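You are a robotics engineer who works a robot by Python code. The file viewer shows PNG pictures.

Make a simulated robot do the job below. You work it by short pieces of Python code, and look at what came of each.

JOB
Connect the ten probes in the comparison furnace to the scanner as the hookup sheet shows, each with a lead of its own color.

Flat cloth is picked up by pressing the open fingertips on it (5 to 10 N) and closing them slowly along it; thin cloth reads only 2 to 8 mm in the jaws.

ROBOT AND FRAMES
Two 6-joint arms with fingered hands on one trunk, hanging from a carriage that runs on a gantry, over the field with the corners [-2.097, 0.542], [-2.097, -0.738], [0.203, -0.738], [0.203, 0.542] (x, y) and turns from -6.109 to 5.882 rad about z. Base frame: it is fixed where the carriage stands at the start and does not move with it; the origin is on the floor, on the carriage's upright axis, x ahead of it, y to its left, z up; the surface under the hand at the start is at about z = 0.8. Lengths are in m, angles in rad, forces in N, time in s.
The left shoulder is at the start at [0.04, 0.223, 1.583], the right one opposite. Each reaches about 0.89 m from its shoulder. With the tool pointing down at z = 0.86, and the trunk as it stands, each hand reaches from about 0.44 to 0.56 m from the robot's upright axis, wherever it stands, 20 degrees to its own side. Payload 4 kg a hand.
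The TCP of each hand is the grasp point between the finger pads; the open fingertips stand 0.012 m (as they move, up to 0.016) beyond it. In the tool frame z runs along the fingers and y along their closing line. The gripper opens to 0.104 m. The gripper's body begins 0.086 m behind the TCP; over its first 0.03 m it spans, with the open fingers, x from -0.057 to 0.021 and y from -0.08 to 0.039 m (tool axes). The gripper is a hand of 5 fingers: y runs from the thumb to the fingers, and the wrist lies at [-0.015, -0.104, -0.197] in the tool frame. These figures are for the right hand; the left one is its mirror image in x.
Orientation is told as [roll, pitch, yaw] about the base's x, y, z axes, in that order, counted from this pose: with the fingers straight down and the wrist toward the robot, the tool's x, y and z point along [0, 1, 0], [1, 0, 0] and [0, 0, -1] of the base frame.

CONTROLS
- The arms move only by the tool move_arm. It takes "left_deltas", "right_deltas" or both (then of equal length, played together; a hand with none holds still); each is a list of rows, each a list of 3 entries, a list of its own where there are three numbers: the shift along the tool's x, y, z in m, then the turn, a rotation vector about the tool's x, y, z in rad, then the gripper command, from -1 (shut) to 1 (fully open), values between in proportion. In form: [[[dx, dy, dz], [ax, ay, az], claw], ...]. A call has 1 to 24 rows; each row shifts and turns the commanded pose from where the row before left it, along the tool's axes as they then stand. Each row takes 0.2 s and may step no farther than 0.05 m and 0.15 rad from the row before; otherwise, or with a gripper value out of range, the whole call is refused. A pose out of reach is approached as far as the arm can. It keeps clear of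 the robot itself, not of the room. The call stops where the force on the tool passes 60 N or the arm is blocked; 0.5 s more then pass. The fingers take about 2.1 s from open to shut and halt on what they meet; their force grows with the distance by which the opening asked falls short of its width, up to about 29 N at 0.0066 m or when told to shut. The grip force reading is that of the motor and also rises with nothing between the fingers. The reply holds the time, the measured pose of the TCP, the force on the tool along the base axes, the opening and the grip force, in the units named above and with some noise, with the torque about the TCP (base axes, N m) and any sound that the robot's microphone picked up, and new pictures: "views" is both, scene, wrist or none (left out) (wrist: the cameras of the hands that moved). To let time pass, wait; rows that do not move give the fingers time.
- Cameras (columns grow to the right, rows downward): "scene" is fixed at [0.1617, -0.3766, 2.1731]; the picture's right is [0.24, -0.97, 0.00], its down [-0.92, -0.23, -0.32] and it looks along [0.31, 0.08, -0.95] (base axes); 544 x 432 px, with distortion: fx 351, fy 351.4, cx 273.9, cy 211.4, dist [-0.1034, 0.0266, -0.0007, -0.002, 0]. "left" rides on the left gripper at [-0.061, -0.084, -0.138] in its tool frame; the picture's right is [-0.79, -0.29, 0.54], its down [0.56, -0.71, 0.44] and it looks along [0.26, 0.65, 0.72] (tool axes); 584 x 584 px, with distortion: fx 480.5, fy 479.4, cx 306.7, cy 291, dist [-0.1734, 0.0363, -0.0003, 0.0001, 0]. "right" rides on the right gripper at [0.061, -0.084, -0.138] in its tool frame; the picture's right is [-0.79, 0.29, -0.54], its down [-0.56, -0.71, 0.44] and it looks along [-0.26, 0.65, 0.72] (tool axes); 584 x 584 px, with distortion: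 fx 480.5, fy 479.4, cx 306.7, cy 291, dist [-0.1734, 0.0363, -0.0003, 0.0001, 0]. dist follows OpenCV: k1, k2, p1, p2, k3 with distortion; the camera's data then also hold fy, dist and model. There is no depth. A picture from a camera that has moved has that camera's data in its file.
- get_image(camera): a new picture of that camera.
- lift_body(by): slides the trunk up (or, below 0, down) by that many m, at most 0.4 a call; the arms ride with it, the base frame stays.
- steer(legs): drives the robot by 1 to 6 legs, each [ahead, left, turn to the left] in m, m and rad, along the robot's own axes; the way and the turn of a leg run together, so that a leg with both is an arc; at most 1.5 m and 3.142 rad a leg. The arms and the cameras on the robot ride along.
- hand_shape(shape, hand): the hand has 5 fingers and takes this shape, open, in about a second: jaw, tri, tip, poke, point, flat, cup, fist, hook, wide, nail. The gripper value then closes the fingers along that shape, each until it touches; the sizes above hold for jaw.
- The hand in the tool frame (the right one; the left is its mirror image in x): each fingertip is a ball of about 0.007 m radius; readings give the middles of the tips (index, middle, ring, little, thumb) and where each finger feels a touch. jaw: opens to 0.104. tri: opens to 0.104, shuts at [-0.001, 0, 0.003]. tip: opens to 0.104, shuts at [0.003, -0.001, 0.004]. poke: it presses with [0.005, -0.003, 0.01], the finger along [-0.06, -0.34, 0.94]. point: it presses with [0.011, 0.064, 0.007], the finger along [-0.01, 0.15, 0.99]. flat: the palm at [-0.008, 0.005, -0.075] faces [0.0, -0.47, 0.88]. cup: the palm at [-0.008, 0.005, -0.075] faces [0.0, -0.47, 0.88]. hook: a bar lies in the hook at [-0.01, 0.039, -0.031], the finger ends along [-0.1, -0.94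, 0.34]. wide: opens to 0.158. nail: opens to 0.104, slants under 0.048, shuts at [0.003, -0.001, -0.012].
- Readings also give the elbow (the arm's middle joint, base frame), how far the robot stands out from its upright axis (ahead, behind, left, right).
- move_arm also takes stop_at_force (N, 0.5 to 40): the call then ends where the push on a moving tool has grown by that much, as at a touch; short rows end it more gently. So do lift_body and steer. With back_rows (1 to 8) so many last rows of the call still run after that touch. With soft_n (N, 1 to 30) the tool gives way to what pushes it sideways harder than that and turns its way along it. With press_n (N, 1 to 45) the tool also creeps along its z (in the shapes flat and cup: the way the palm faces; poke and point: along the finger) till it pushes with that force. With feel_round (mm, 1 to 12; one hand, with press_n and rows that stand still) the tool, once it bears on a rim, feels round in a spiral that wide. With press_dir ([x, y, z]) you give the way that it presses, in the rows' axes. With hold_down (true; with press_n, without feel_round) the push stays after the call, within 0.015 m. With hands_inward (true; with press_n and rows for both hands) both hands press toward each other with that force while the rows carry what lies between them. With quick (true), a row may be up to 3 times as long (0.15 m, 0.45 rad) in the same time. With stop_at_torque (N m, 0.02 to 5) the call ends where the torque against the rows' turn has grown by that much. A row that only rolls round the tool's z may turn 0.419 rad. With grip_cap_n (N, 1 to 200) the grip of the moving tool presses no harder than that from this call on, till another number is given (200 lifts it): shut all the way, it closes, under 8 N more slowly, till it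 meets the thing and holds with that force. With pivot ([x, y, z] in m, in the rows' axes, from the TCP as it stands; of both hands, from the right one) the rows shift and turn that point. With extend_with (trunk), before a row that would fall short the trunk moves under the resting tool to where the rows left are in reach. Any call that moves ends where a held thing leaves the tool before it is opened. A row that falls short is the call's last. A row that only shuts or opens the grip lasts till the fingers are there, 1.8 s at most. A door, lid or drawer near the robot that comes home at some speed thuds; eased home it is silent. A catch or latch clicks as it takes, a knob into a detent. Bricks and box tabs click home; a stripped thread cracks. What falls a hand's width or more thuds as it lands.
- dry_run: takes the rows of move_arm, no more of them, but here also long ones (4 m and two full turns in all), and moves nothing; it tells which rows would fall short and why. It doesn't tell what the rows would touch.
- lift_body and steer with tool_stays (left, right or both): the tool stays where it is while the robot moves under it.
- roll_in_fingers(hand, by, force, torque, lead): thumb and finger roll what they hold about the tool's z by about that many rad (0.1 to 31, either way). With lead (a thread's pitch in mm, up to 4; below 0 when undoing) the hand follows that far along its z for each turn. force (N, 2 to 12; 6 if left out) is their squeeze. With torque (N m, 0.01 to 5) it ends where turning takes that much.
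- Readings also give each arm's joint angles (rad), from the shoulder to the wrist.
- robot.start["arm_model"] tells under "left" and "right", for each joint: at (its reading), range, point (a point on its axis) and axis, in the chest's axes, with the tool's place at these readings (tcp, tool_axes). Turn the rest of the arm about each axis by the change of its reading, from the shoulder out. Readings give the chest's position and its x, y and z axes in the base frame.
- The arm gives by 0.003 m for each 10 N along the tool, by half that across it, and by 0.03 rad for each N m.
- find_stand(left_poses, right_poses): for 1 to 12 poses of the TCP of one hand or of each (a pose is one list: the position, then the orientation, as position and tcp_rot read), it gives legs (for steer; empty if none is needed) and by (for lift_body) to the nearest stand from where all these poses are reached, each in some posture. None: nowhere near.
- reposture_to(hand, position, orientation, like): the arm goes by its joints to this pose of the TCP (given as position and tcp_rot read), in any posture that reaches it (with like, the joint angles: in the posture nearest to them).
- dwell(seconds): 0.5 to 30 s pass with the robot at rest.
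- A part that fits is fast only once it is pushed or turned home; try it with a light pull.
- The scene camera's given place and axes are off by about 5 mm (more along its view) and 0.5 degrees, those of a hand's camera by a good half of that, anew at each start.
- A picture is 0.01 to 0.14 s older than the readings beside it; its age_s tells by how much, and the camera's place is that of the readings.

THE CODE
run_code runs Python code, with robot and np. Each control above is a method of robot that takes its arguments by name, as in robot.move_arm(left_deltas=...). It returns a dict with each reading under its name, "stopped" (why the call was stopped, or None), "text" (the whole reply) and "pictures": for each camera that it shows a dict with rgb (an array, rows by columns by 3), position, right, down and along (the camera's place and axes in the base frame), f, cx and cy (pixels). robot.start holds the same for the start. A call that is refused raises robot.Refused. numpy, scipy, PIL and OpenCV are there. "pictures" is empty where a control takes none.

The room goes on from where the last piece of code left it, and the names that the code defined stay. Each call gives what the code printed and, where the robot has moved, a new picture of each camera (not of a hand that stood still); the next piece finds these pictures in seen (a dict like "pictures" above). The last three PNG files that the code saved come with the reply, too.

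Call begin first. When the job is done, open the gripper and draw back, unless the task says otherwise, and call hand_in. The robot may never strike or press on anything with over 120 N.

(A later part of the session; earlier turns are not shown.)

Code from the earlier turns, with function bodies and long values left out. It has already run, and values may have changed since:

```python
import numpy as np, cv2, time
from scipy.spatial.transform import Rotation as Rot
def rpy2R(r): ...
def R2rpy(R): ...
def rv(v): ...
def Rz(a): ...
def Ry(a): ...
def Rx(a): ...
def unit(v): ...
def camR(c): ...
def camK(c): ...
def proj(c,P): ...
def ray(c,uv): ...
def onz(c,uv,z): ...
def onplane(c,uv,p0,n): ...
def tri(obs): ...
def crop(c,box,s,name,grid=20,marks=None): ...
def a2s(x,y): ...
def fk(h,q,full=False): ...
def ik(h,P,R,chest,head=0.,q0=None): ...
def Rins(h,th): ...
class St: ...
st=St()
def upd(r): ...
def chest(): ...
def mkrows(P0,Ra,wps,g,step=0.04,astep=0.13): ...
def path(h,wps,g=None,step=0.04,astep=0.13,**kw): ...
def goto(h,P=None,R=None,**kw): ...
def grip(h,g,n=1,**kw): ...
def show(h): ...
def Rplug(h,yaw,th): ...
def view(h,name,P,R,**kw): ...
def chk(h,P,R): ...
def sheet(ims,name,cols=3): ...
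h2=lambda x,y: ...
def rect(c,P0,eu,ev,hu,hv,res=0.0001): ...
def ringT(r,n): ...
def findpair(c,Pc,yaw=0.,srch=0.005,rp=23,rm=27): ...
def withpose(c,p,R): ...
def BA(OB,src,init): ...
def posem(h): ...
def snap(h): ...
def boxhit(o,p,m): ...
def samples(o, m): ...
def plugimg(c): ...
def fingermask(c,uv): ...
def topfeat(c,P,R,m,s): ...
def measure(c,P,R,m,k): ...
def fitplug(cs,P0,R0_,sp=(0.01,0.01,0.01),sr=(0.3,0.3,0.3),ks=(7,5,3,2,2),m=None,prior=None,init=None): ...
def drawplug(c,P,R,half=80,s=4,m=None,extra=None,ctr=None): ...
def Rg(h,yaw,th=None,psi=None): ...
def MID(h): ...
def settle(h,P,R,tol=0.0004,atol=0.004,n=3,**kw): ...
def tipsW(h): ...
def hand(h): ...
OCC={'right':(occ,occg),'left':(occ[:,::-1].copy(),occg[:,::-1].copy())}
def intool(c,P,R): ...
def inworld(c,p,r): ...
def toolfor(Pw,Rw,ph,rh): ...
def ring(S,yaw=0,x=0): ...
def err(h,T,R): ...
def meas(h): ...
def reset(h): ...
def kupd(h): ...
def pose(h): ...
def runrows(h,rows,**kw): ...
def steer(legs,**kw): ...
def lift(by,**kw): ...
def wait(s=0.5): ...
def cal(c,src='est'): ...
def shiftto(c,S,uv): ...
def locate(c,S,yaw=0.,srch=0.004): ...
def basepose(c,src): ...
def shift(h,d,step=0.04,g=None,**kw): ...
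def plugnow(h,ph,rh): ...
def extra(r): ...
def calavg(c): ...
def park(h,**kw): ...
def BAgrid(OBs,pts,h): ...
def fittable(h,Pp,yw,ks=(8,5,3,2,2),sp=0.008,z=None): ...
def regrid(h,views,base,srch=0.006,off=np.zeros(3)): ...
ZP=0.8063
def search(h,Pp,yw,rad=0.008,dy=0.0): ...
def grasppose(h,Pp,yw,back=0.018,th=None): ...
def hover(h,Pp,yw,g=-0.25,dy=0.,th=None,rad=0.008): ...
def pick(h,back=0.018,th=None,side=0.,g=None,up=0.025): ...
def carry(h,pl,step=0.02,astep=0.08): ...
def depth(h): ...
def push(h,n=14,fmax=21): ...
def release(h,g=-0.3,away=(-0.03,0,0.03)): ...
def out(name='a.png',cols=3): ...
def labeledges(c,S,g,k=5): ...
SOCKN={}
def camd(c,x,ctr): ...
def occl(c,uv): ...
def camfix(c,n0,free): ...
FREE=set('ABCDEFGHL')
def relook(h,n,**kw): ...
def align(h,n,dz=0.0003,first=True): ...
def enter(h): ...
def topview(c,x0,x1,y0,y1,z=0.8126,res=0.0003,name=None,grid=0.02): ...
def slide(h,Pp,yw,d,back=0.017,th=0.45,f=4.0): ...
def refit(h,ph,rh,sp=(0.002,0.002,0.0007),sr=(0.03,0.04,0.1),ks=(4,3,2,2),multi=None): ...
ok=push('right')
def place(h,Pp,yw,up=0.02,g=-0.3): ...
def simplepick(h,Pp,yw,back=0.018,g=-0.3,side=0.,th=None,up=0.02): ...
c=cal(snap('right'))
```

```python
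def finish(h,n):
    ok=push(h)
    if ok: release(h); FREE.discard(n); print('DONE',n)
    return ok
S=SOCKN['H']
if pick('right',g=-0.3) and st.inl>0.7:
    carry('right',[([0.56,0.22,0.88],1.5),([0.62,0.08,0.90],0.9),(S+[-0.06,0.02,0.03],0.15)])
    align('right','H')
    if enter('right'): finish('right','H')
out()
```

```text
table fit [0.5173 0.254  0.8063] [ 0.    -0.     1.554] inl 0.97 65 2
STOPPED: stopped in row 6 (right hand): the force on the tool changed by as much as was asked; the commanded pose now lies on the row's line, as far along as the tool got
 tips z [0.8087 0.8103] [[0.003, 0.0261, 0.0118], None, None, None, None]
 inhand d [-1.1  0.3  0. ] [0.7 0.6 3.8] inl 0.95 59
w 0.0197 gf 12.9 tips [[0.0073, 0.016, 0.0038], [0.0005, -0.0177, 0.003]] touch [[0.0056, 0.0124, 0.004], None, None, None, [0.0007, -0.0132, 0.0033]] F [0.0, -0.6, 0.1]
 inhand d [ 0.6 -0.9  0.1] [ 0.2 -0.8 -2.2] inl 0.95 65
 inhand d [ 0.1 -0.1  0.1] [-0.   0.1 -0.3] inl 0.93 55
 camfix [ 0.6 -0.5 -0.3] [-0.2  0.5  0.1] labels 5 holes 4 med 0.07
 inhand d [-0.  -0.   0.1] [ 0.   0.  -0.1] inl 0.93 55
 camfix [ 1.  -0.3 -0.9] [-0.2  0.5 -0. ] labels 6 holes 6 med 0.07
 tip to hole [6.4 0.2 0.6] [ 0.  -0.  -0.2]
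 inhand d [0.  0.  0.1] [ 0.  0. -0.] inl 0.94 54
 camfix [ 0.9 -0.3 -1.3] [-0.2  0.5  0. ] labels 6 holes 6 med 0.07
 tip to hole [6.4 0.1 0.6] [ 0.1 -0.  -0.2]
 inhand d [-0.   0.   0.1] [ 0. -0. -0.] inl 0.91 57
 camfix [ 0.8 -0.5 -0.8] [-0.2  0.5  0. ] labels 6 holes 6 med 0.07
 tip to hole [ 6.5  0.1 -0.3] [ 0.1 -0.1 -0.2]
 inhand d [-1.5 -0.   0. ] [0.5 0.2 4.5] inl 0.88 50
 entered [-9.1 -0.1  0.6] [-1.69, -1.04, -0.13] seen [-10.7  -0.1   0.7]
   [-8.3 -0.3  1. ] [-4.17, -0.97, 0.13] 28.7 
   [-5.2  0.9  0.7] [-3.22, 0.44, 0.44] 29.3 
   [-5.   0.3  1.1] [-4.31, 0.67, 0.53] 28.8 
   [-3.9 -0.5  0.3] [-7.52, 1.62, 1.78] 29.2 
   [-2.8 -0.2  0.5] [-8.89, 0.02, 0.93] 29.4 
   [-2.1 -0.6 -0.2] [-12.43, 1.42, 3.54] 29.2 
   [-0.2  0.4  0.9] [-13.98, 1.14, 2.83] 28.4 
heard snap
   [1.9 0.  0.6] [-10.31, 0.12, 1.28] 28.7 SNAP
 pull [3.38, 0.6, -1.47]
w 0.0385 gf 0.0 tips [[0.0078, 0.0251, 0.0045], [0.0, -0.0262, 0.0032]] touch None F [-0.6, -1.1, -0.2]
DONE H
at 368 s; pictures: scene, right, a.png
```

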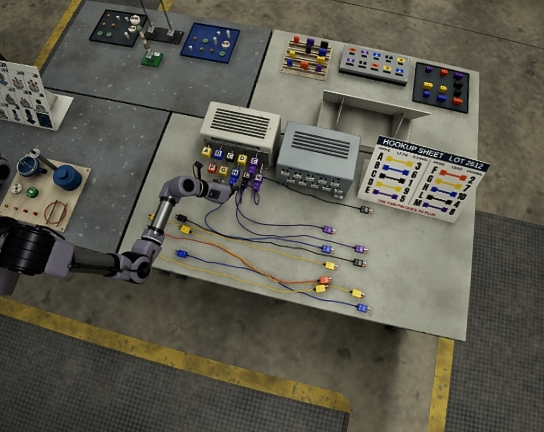

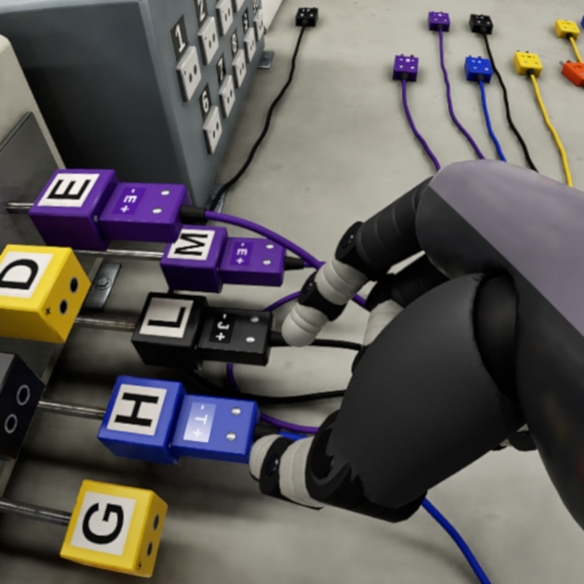

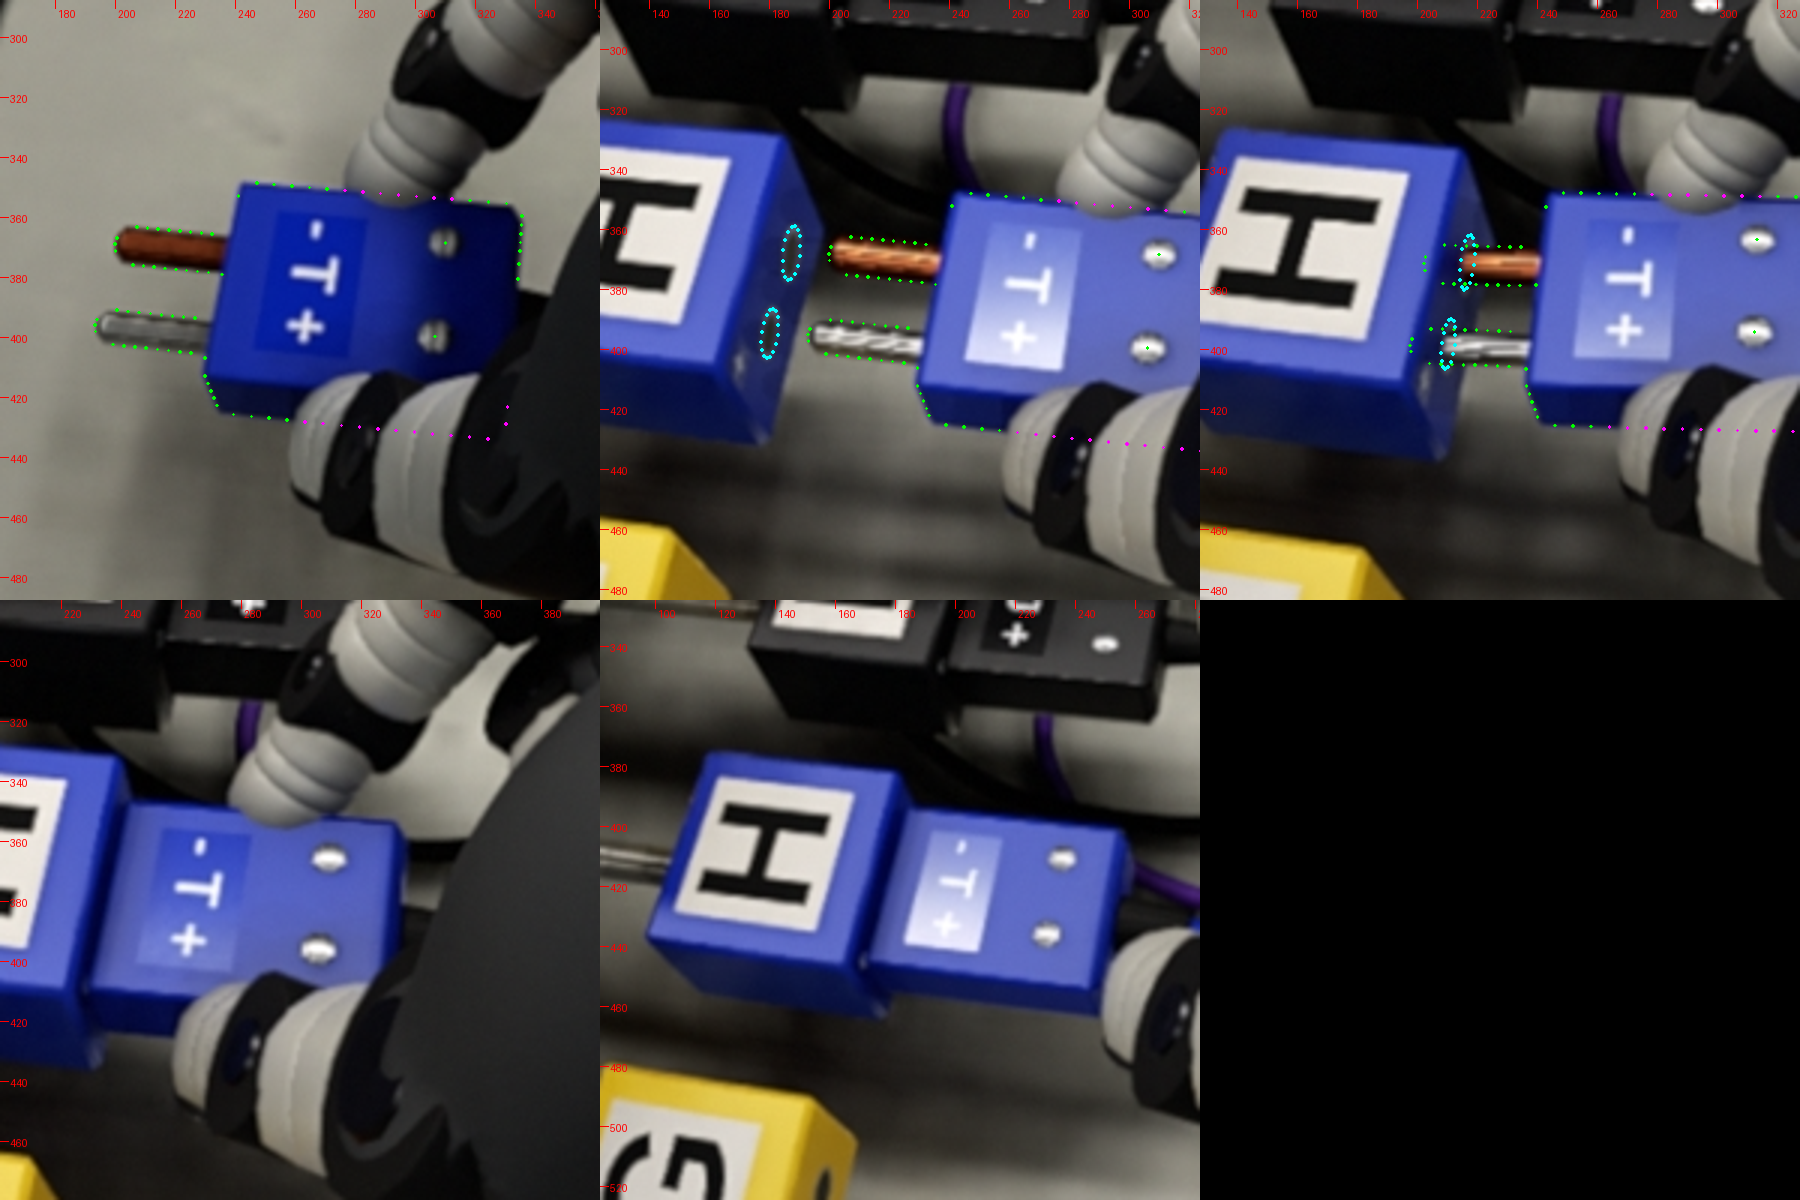

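```python
goto('right',[0.58,0.04,0.93],Rg('right',0.7))
sc=hover('right',[0.467,0.222],1.56,dy=0.12,g=-0.3)
S=SOCKN['G']
if sc>70 and pick('right') and st.inl>0.7:
    carry('right',[([0.47,0.19,0.92],1.5),([0.51,0.06,0.97],1.1),([0.59,0.0,0.94],0.5),(S+[-0.06,0.01,0.03],0.1)])
    align('right','G')
    if enter('right'): finish('right','G')
out()
```

```text
search [0.4672 0.2241 0.8063] 1.546 score 90 inl 0.91 2
 table fit [0.4681 0.2233 0.8063] [0.    0.    1.542] inl 0.77 64 2
STOPPED: stopped in row 7 (right hand): the force on the tool changed by as much as was asked; the commanded pose now lies on the row's line, as far along as the tool got
 tips z [0.809  0.8105] [[0.0029, 0.0255, 0.012], None, None, None, None]
 inhand d [-2.4  2.2 -0. ] [0.1 0.3 7.7] inl 1.00 50
w 0.017 gf 29.2 tips [[0.0074, 0.0148, 0.0039], [-0.0006, -0.018, 0.0015]] touch [[0.0061, 0.0108, 0.004], None, None, None, [0.0007, -0.0132, 0.0024]] F [0.1, -1.0, -0.8]
 inhand d [ 1.3 -2.6  0.1] [ 0.5 -0.4 -5.4] inl 0.98 65
  reach? (np.float64(0.02), np.float64(0.18), array([-0.98,  1.3 ,  0.  ,  2.01, -0.44, -0.45,  2.61]))
  off target right 0.1689 0.964
 inhand d [-0.7 -0.3  0.2] [ 0.5 -0.3 -0.6] inl 0.95 55
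 camfix [ 0.6 -0.  -0. ] [-0.2  0.4  0.1] labels 7 holes 6 med 0.07
 inhand d [0. 0. 0.] [ 0.2 -0.4  0.3] inl 0.92 51
 camfix [ 0.7 -0.3  0.3] [-0.2  0.4  0. ] labels 8 holes 8 med 0.08
 tip to hole [ 6.8 -0.1 -0.6] [ 0.2 -0.5  0.3]
 inhand d [0. 0. 0.] [ 0.2 -0.3  0.1] inl 0.96 51
 camfix [ 0.7 -0.   0.6] [-0.2  0.4  0. ] labels 8 holes 8 med 0.08
 tip to hole [ 6.8 -0.1 -0.7] [ 0.3 -0.8  0.4]
 inhand d [0. 0. 0.] [ 0.1 -0.2  0.1] inl 0.96 51
 camfix [0.7 0.1 1. ] [-0.2  0.4  0. ] labels 8 holes 8 med 0.08
 tip to hole [ 6.7 -0.2 -0.8] [ 0.5 -1.   0.4]
STOPPED: stopped in row 11 (right hand): the force on the tool changed by as much as was asked; the commanded pose now lies on the row's line, as far along as the tool got
 inhand d [0.2 0.3 0.6] [ 0.2 -3.3  1.4] inl 0.84 55
 entered [-11.9   0.3   0.7] [0.34, 0.56, 0.53] seen [-11.8   0.5   1.3]
   [-11.5   0.1   0.8] [-1.17, -0.11, 0.69] 29.0 
   [-9.8 -0.  -0.6] [-3.43, 0.21, 0.67] 28.7 
   [-9.9 -0.1 -0.9] [-5.14, 0.39, 1.46] 29.3 
   [-9.7  0.2 -1.3] [-7.9, 0.34, 1.8] 28.9 
   [-9.5 -0.1 -1.7] [-9.89, 0.62, 2.34] 29.2 
   [-6.4  0.6  1.2] [-9.33, 0.21, 2.37] 28.8 
   [-5.3  0.4  0.5] [-10.82, 1.65, 2.66] 28.6 
   [-3.   0.5  1.4] [-10.55, -0.31, 2.12] 29.2 
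   [-2.5 -0.2  1.6] [-13.29, -0.5, 3.33] 29.2 
heard snap
   [1.2 0.7 1.7] [-10.24, 0.9, 2.48] 28.6 SNAP
 pull [3.72, -0.75, -4.63]
w 0.038 gf 0.0 tips [[0.0082, 0.0249, 0.0034], [-0.0003, -0.0257, 0.0027]] touch None F [1.0, 0.0, 0.3]
DONE G
at 419 s; pictures: scene, right, a.png
```

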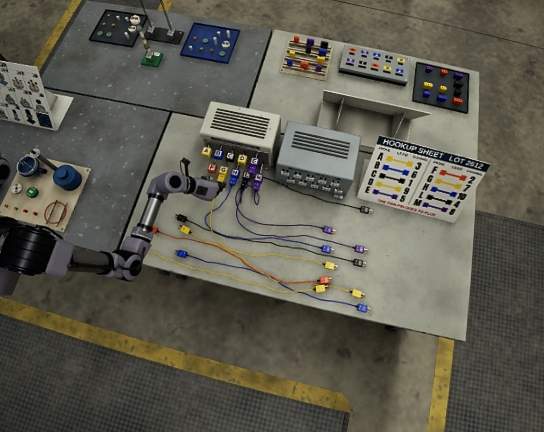

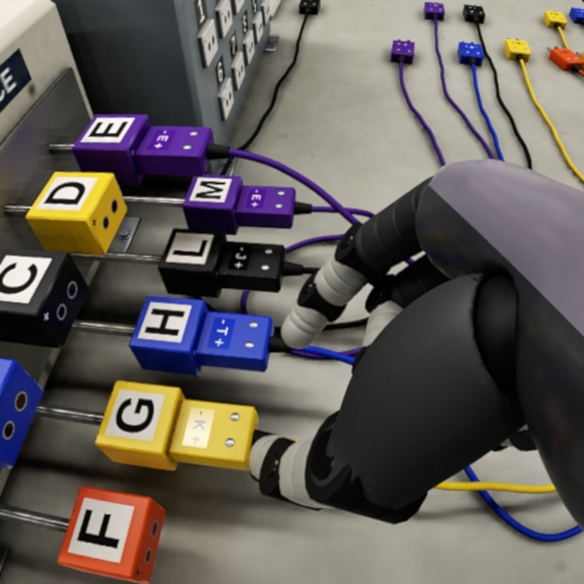

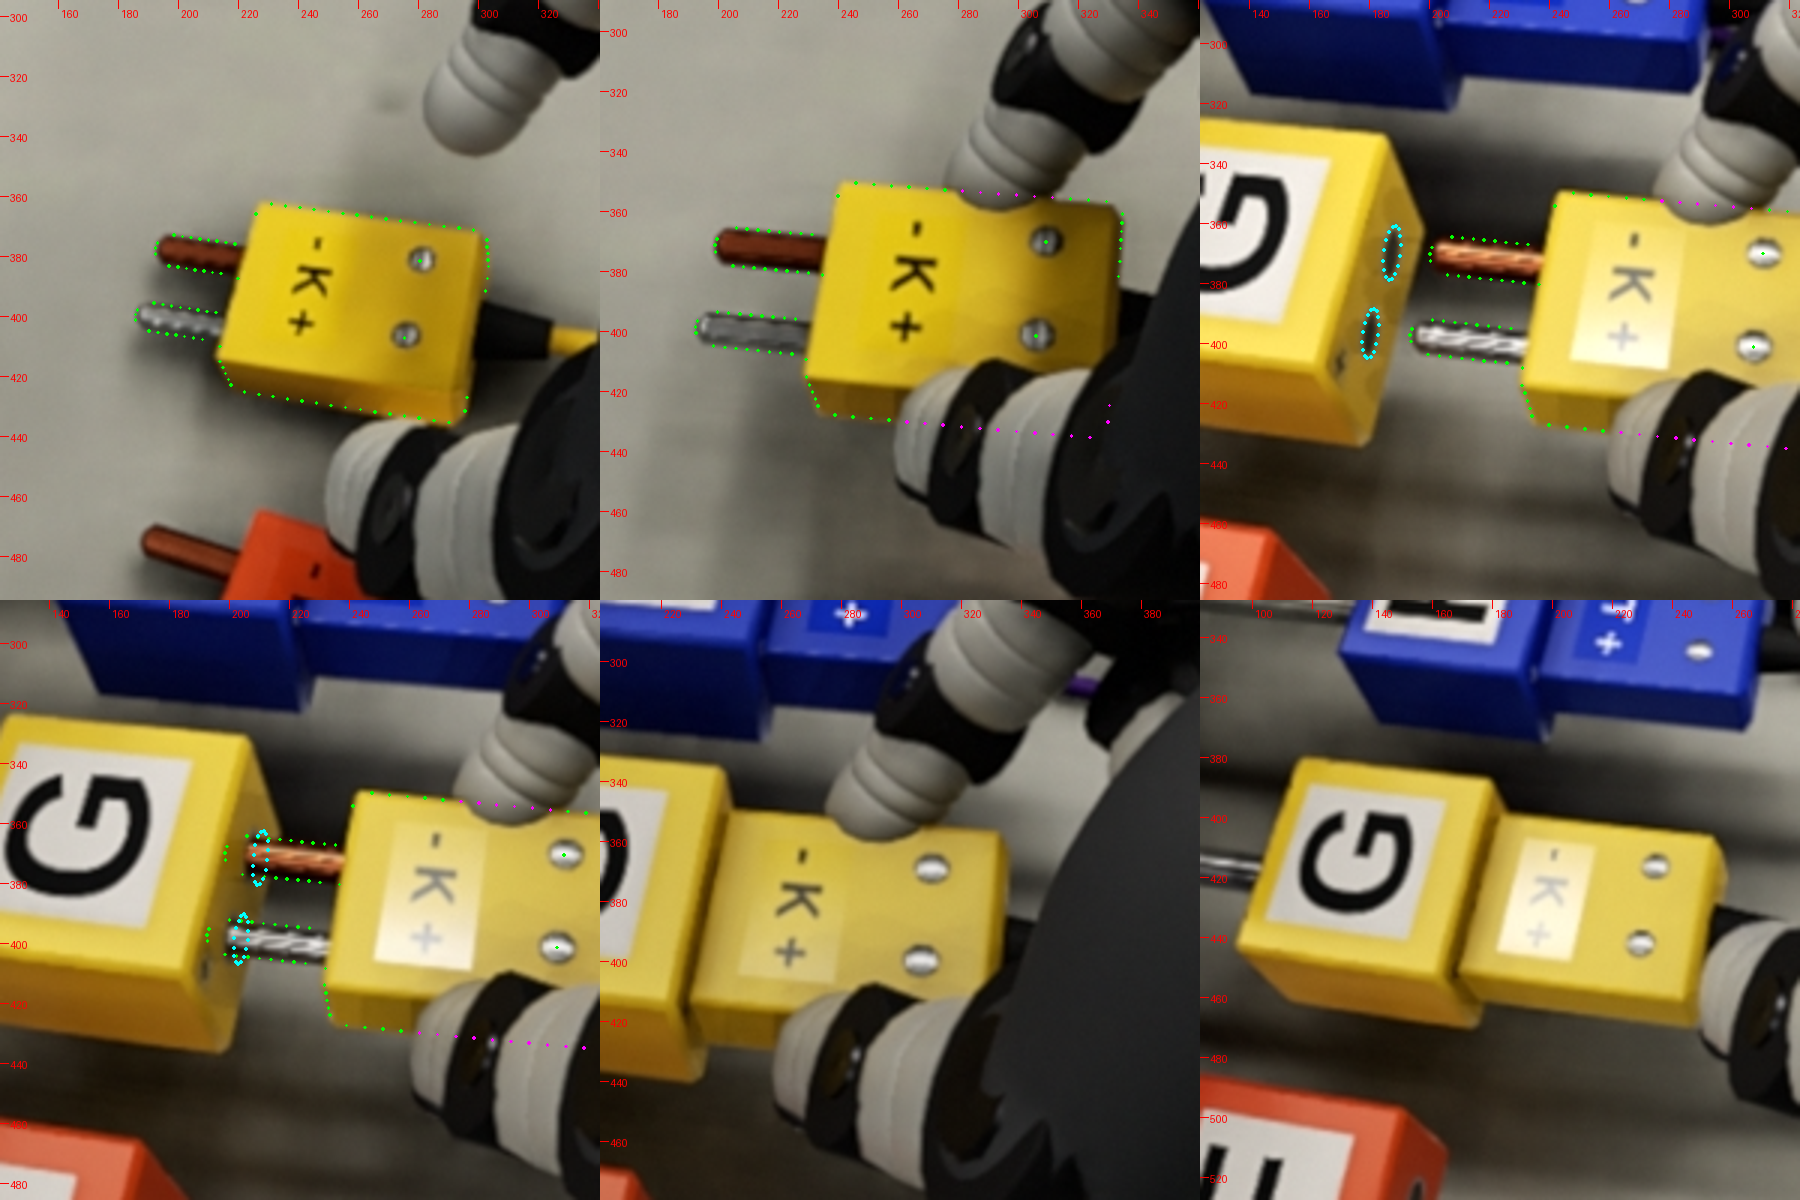

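```python
class Halt(Exception): pass
def dry(h,rows):
    r=robot.dry_run(**{h+'_deltas':rows}); return r
P,R=pose('right')
print(dry('right',mkrows(P,R,[(np.array([0.56,0.06,0.93]),Rg('right',0.8))],-0.3,0.1,0.4)))
print(dry('right',mkrows(P,R,[(np.array([0.3,0.2,1.1]),Rg('right',1.1))],-0.3,0.1,0.4)))
goto('right',[0.58,0.06,0.95],Rg('right',0.6))
crop(snap('scene'),(120,150,400,330),5,'c.png')
```

```text
{'stopped': None, 'text': 'every row is in reach\nright fingertips at the last pose, as now bent (base frame): [[0.581, 0.046, 0.929], [0.531, 0.039, 0.965], [0.515, 0.031, 0.962], [0.5, 0.023, 0.959], [0.545, 0.082, 0.93]]', 'every row is in reach': '', 'right fingertips at the last pose, as now bent (base frame)': [[0.581, 0.046, 0.929], [0.531, 0.039, 0.965], [0.515, 0.031, 0.962], [0.5, 0.023, 0.959], [0.545, 0.082, 0.93]], 'pictures': {}}
{'stopped': None, 'text': 'right hand would fall short: row 3, 4, 5 (row 3: joint 3 at its end (1 is at the shoulder); short by 0.01 m and 0.017 rad; the last pose is in reach with the trunk moved by -0.35 m; with extend_with the robot looks for a place from which the rows are in reach)\nright fingertips at the last pose, as now bent (base frame): [[0.324, 0.193, 1.098], [0.278, 0.172, 1.134], [0.265, 0.16, 1.131], [0.253, 0.147, 1.128], [0.279, 0.216, 1.1]]', 'right hand would fall short': 'row 3, 4, 5 (row 3: joint 3 at its end (1 is at the shoulder); short by 0.01 m and 0.017 rad; the last pose is in reach with the trunk moved by -0.35 m; with extend_with the robot looks for a place from which the rows are in reach)', 'right fingertips at the last pose, as now bent (base frame)': [[0.324, 0.193, 1.098], [0.278, 0.172, 1.134], [0.265, 0.16, 1.131], [0.253, 0.147, 1.128], [0.279, 0.216, 1.1]], 'pictures': {}}
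at 420 s; pictures: scene, right, c.png
```

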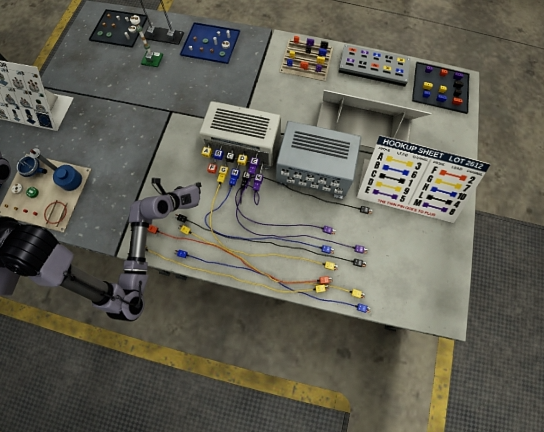

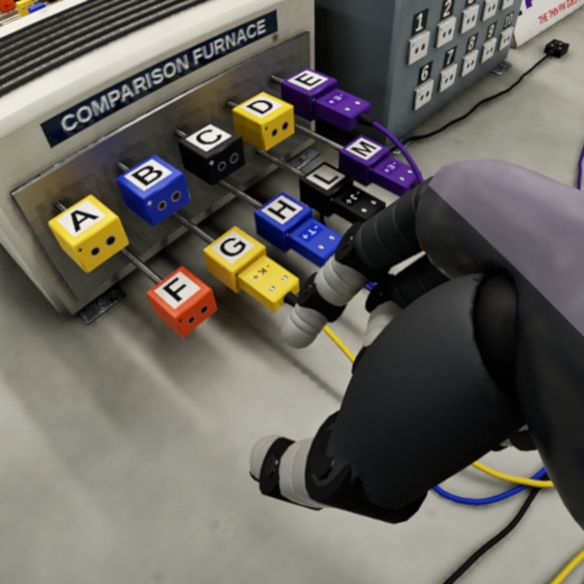

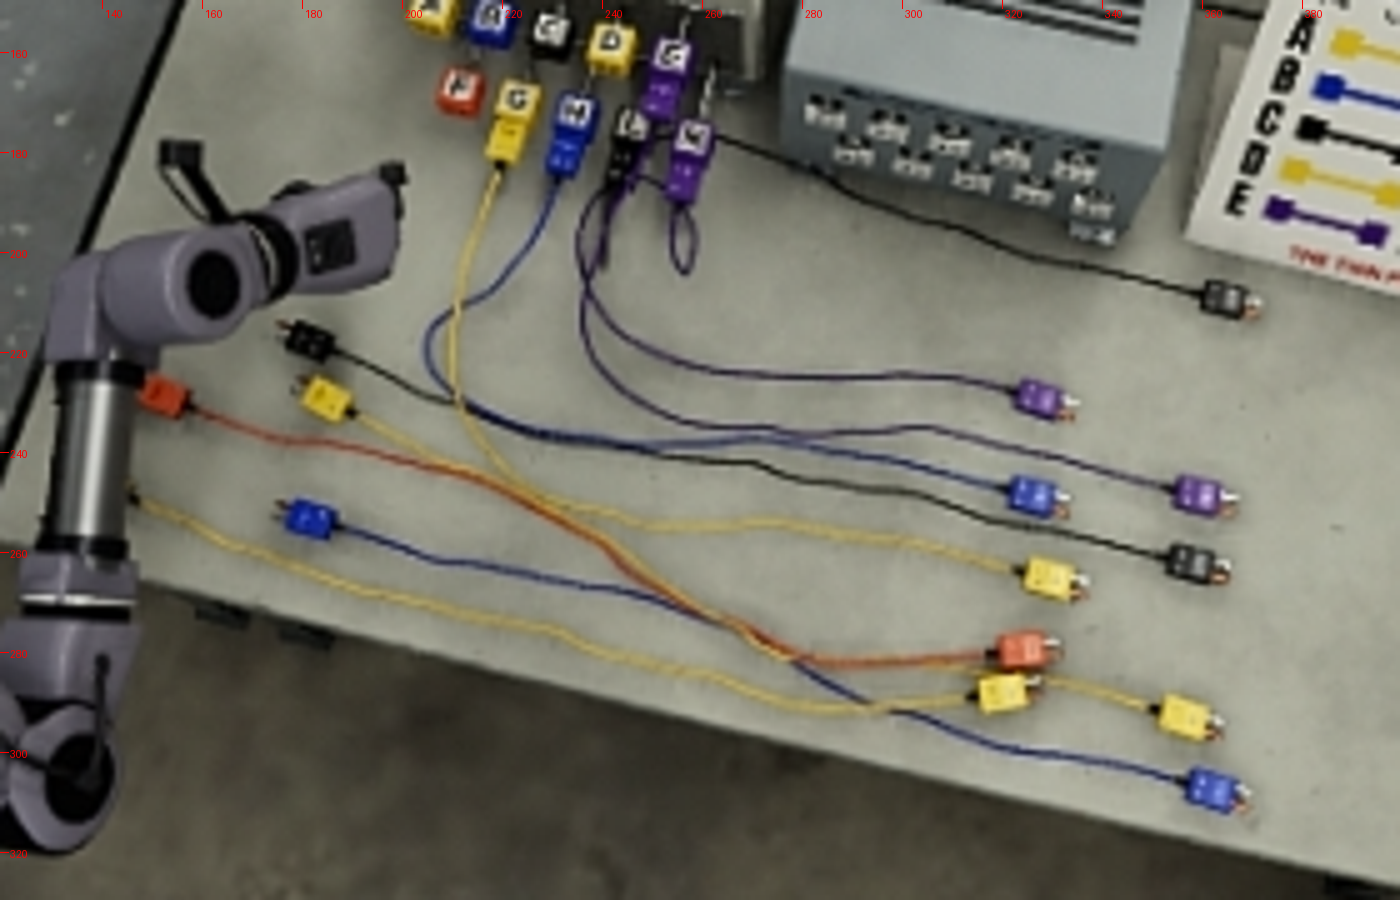

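```python
def path(h,wps,g=None,step=0.04,astep=0.13,check=True,**kw):
    if g is not None: st.g[h]=g
    P,R=pose(h)
    big=sum(np.linalg.norm(w[0]-P)+0.2*np.linalg.norm(Rot.from_matrix(R.T@w[1]).as_rotvec()) for w in wps)>0.03
    if check and big:
        for s_ in (1,1.5,2.5,4):
            rows=mkrows(P,R,wps,st.g[h],0.04*s_,0.15*s_)
            if len(rows)<=24: break
        t=dry(h,rows)['text']
        if 'every row is in reach' not in t: raise Halt(t.split('\n')[0])
    r=runrows(h,mkrows(P,R,wps,st.g[h],step,astep),**kw)
    P,R=pose(h); e=np.linalg.norm(P-wps[-1][0]); a=np.linalg.norm(Rot.from_matrix(R.T@wps[-1][1]).as_rotvec())
    if (e>0.005 or a>0.04) and not (r['stopped'] and 'stop_at_force' in kw): raise Halt('off target %.4f %.3f %s'%(e,a,r['text'][-300:]))
    return r
def relook(h,n,**kw):
    c=cal(snap(h)); c['occ']=OCC[h][1]
    Pi,Ri=inworld(c,st.ph0,st.rh0); score=lambda i: i['inl']*i['n']
    a=dict(sp=(0.002,0.003,0.0002),sr=(0.01,0.012,0.1))
    P,Rp,info=fitplug([c],Pi,Ri,ks=(4,3,2,2),init=inworld(c,st.ph,st.rh),**a)
    if info['inl']<0.72:
        a['sr']=(0.015,0.04,0.1); a['sp']=(0.002,0.003,0.0006)
        for dy in (0,-0.0015,0.0015):
            for w in (0,-0.06,0.06,-0.12,0.12):
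                R1=Ri@Rz(w); P1=Pi+Ri@np.array([-0.018,dy,0])+R1@np.array([0.018,0,0])
                P2,R2,i2=fitplug([c],Pi,Ri,ks=(4,3,2,2),init=(P1,R1),**a)
                if score(i2)>score(info)+2: P,Rp,info=P2,R2,i2
    print(' inhand',(Ri.T@(P-Pi)*1000).round(1),np.degrees(Rot.from_matrix(Ri.T@Rp).as_rotvec()).round(1),'inl %.2f'%info['inl'],info['n'],end='')
    st.ph,st.rh=intool(c,P,Rp); st.inl=info['inl']
    x,ctr=camfix(c,n,FREE); D=rv(x[3:])
    return c,P,Rp,ctr-D.T@x[:3]
def align(h,n,dz=0.0005,first=True):
    S=(SOCKN if n in SOCKN else SCAN)[n]
    if first:
        st.ph0,st.rh0=st.ph.copy(),st.rh.copy()
        carry(h,[(S+[-0.032,0,0.0],0)],step=0.01); wait()
        c,P,Rp,S=relook(h,n)
        carry(h,[(S+[-0.021,0,dz],0)],step=0.01)
    for i in range(4):
        wait()
        c,P,Rp,S=relook(h,n)
        tip=P+Rp@np.array([0.014,0,0]); d=S+[0,0,dz]-tip; print('   tip to hole',(d*1000).round(1),np.degrees(Rot.from_matrix(Rp).as_rotvec()).round(1))
        st.S=S
        if np.hypot(d[1],d[2])<0.0006: break
        shift(h,[0,0.8*d[1],0.8*d[2]])
    st.ims.append(drawplug(c,P,Rp,half=100,s=3,extra=ring(S),ctr=P+[0.005,0,0]))
    st.gap=S[0]-P[0]
def chk(h,P,R,ch=None,q0=None):
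    c,hd=chest(); q,e,m=ik(h,P,R,c if ch is None else np.array(ch[:3]),hd if ch is None else ch[3],q0=q0 or st.r[h+'_joint angles']); return round(float(e),4),round(float(m),2),q.round(2)
phn,rhn=st.ph.copy(),st.rh.copy()
tests=[([0.45,0.085,ZP],1.45),([0.45,0.085,0.89],1.45),([0.355,0.065,ZP],1.55),([0.355,0.065,0.89],1.55),([0.336,0.23,ZP],1.4),([0.336,0.23,0.89],1.4),([0.5,0.03,0.93],1.0),(SOCKN['D'],0),(SOCKN['A'],0),(SOCKN['F'],0),(SOCKN['A']+[-0.1,0,0.03],0)]
for ch in [(0.147,0.458,1.384,0),(0.147,0.458,1.44,0),(0.08,0.458,1.384,0),(0.08,0.458,1.42,0),(0.05,0.45,1.40,0)]:
    print(ch,' '.join('%.3f/%.2f'%chk('right',*toolfor(p,Rz(y),phn,rhn),ch=ch,q0=[0,0.4,0,1.6,0,-0.9,1])[:2] for p,y in tests))
```

```text
(0.147, 0.458, 1.384, 0) 0.000/0.52 0.000/0.27 0.000/0.26 0.022/0.01 0.000/0.24 0.000/0.10 0.000/0.10 0.000/0.74 0.000/0.44 0.000/0.50 0.000/0.46
(0.147, 0.458, 1.44, 0) 0.000/0.66 0.000/0.45 0.000/0.45 0.002/0.12 0.000/0.35 0.000/0.19 0.000/0.45 0.000/0.71 0.000/0.44 0.000/0.49 0.000/0.45
(0.08, 0.458, 1.384, 0) 0.000/0.75 0.000/0.57 0.000/0.46 0.000/0.14 0.000/0.42 0.000/0.23 0.000/0.56 0.000/0.64 0.000/0.44 0.000/0.49 0.000/0.45
(0.08, 0.458, 1.42, 0) 0.000/0.82 0.000/0.66 0.000/0.57 0.000/0.29 0.000/0.47 0.000/0.34 0.000/0.66 0.000/0.37 0.000/0.44 0.000/0.49 0.000/0.45
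(0.05, 0.45, 1.4, 0) 0.000/0.87 0.000/0.66 0.000/0.61 0.000/0.35 0.000/0.53 0.000/0.30 0.000/0.64 0.002/0.01 0.000/0.43 0.000/0.47 0.000/0.43
at 420 s; pictures: none, as the robot has not moved
```

```python
steer([[-0.065,0,0]]); lift(0.02); print(st.r['chest position'])
sc=hover('right',[0.451,0.085],1.42,dy=0.12,g=-0.3)
S=SOCKN['D']
if sc>70 and pick('right') and st.inl>0.7:
    carry('right',[([0.455,0.07,0.89],1.4),([0.52,0.0,0.95],1.0),([0.6,-0.06,0.96],0.5),(S+[-0.08,0.01,0.04],0.1)])
    hand('right')
    align('right','D')
    print(enter('right'))
out()
```

```text
[0.0819, 0.4586, 1.4009]
 search [0.4514 0.0851 0.8063] 1.346 score 93 inl 0.91 2
 table fit [0.4514 0.0848 0.8063] [0.    0.    1.343] inl 0.96 67 2
STOPPED: stopped in row 7 (right hand): the force on the tool changed by as much as was asked; the commanded pose now lies on the row's line, as far along as the tool got
 tips z [0.8088 0.8106] [[0.0031, 0.0255, 0.0128], None, None, None, None]
 inhand d [-0.8  0.9  0.1] [0.7 0.3 3.1] inl 0.90 63
w 0.0193 gf 12.6 tips [[0.0071, 0.0145, 0.0037], [-0.0008, -0.0186, 0.0031]] touch [[0.006, 0.0104, 0.0041], None, None, None, [0.0001, -0.0136, 0.0036]] F [-0.9, -0.1, -0.1]
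 inhand d [ 0.1 -0.1  0.1] [ 0.1 -0.2 -0.1] inl 0.92 61
w 0.02 gf 12.7 tips [[0.0071, 0.0145, 0.0037], [0.0, -0.0186, 0.0014]] touch [[0.0062, 0.0113, 0.0044], None, None, None, [0.0009, -0.0141, 0.0029]] F [-0.7, -0.4, -0.9]
 inhand [ 0.  -0.4  0.5] [ 0.5 -0.3 -0.8] inl 0.74 58 camfix [ 0.4 -1.2 -0.4] [-0.2  0.5  0.1] labels 6 holes 4 med 0.11
 inhand [-0.  -0.3  0.7] [ 0.5 -0.2 -0.9] inl 0.78 63 camfix [ 0.3 -0.8 -0.1] [-0.2  0.6  0.1] labels 4 holes 4 med 0.10
   tip to hole [ 7.4 -0.4 -0.7] [-0.1  0.3 -0.1]
 inhand [-0.  -0.7  0.1] [ 0.3 -0.  -1.1] inl 0.73 64 camfix [ 0.7 -0.4 -0.5] [-0.2  0.6  0.1] labels 5 holes 4 med 0.10
   tip to hole [ 7.5 -0.   1.1] [-0.3  0.6 -0.3]
 inhand [-0.  -0.4  0.6] [ 0.7 -0.2 -1.1] inl 0.79 63 camfix [ 0.7 -0.5 -1.2] [-0.2  0.5  0.1] labels 5 holes 4 med 0.11
   tip to hole [ 7.5 -0.3  0.5] [ 0.2  0.4 -0.3]
 inhand d [-1.1  0.5  0. ] [0.1 0.9 0.8] inl 0.73 59
 entered [-9.2  0.4  0.1] [-2.51, -1.31, -0.44] seen [-10.2   0.9   0.1]
True
at 448 s; pictures: scene, right, left, a.png
```

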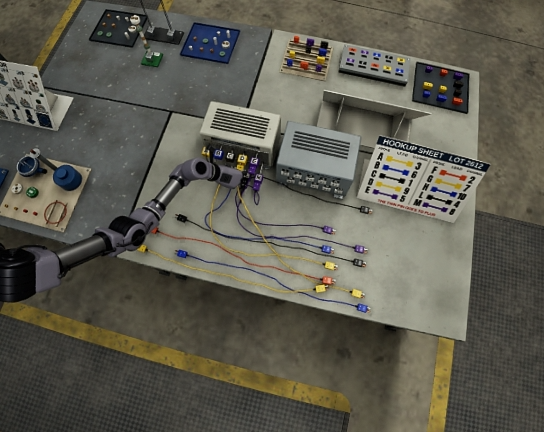

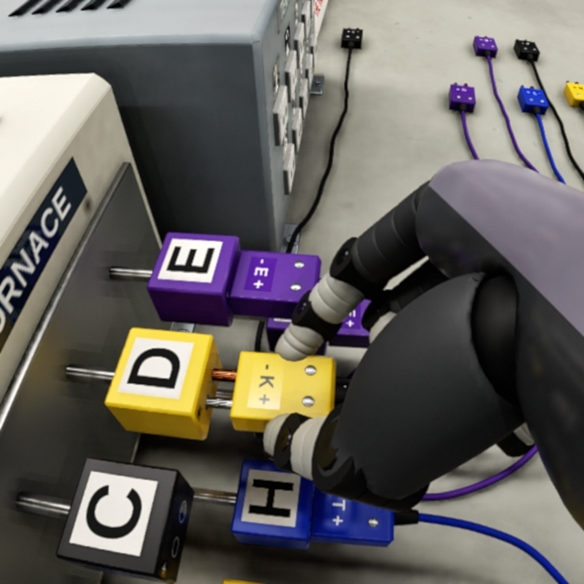

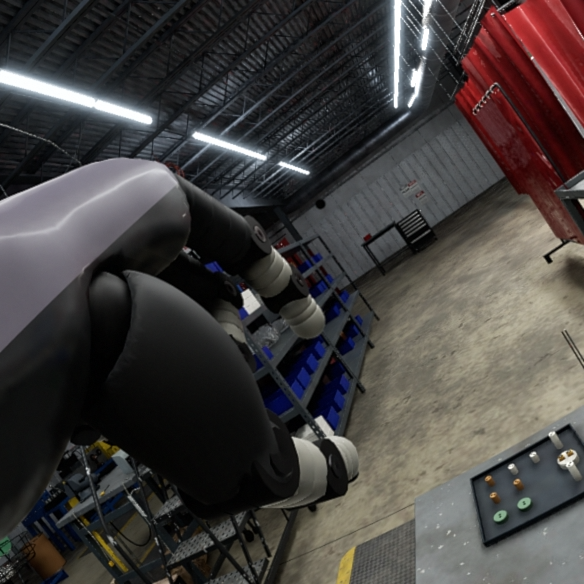

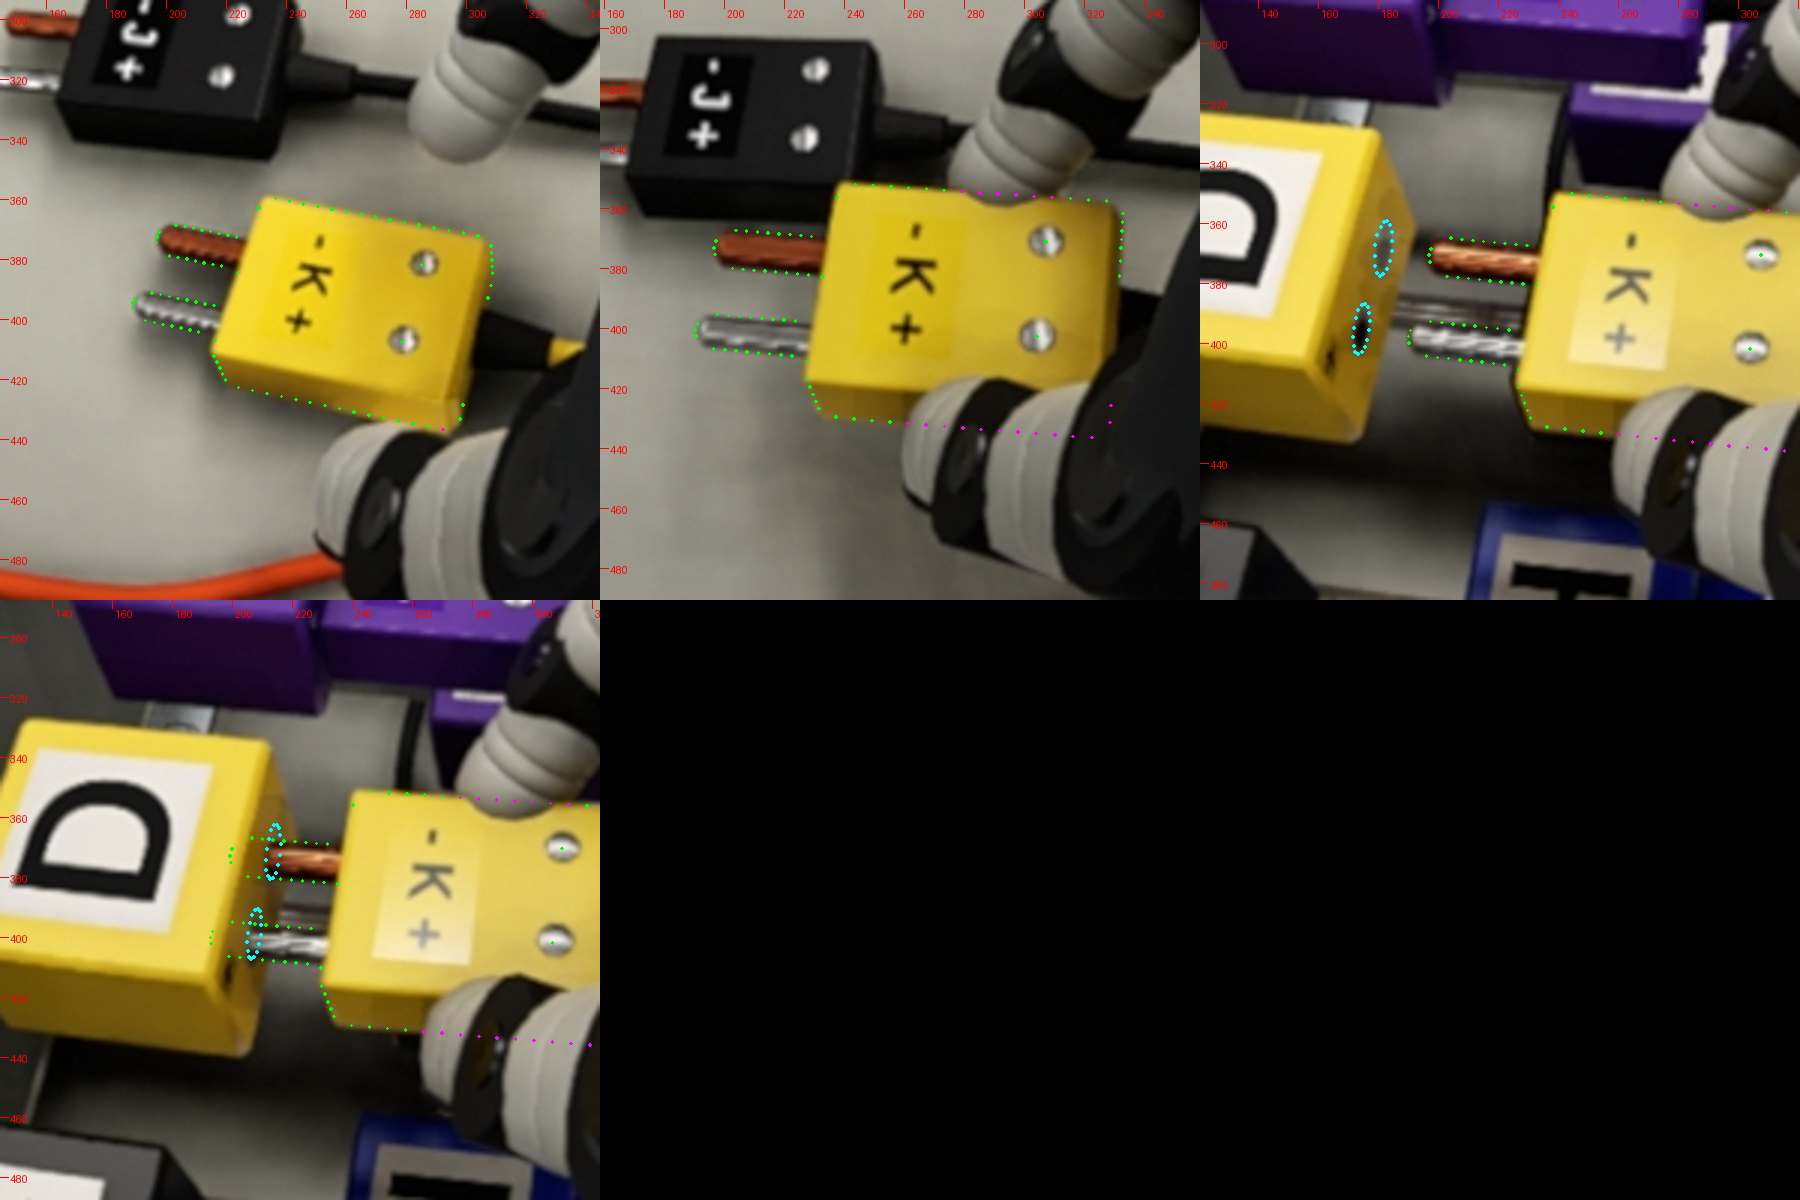

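```python
if finish('right','D'):
    goto('right',[0.6,0.06,0.97],Rg('right',0.6))
out()
crop(snap('scene'),(120,150,400,330),5,'c.png')
```

```text
[-7.5 -1.5  0.2] [-4.6, -0.91, -0.12] 29.0 
   [-6.  -2.  -0.9] [-4.07, 0.75, 0.56] 29.7 
   [-5.1 -1.3 -0.5] [-7.95, 1.11, 0.85] 28.6 
   [-4.9 -1.  -0.5] [-11.24, 2.57, 4.17] 29.1 
   [-4.8 -0.3 -0.9] [-15.97, 2.48, 4.46] 29.5 
heard snap
   [ 0.1  1.1 -0.7] [-9.05, 1.3, 0.77] 29.1 SNAP
 pull [2.44, -0.95, -3.64]
w 0.0386 gf 0.0 tips [[0.0075, 0.0248, 0.0044], [0.0, -0.0259, 0.0022]] touch None F [0.4, -0.6, 0.4]
DONE D
at 463 s; pictures: scene, right, a.png, c.png
```

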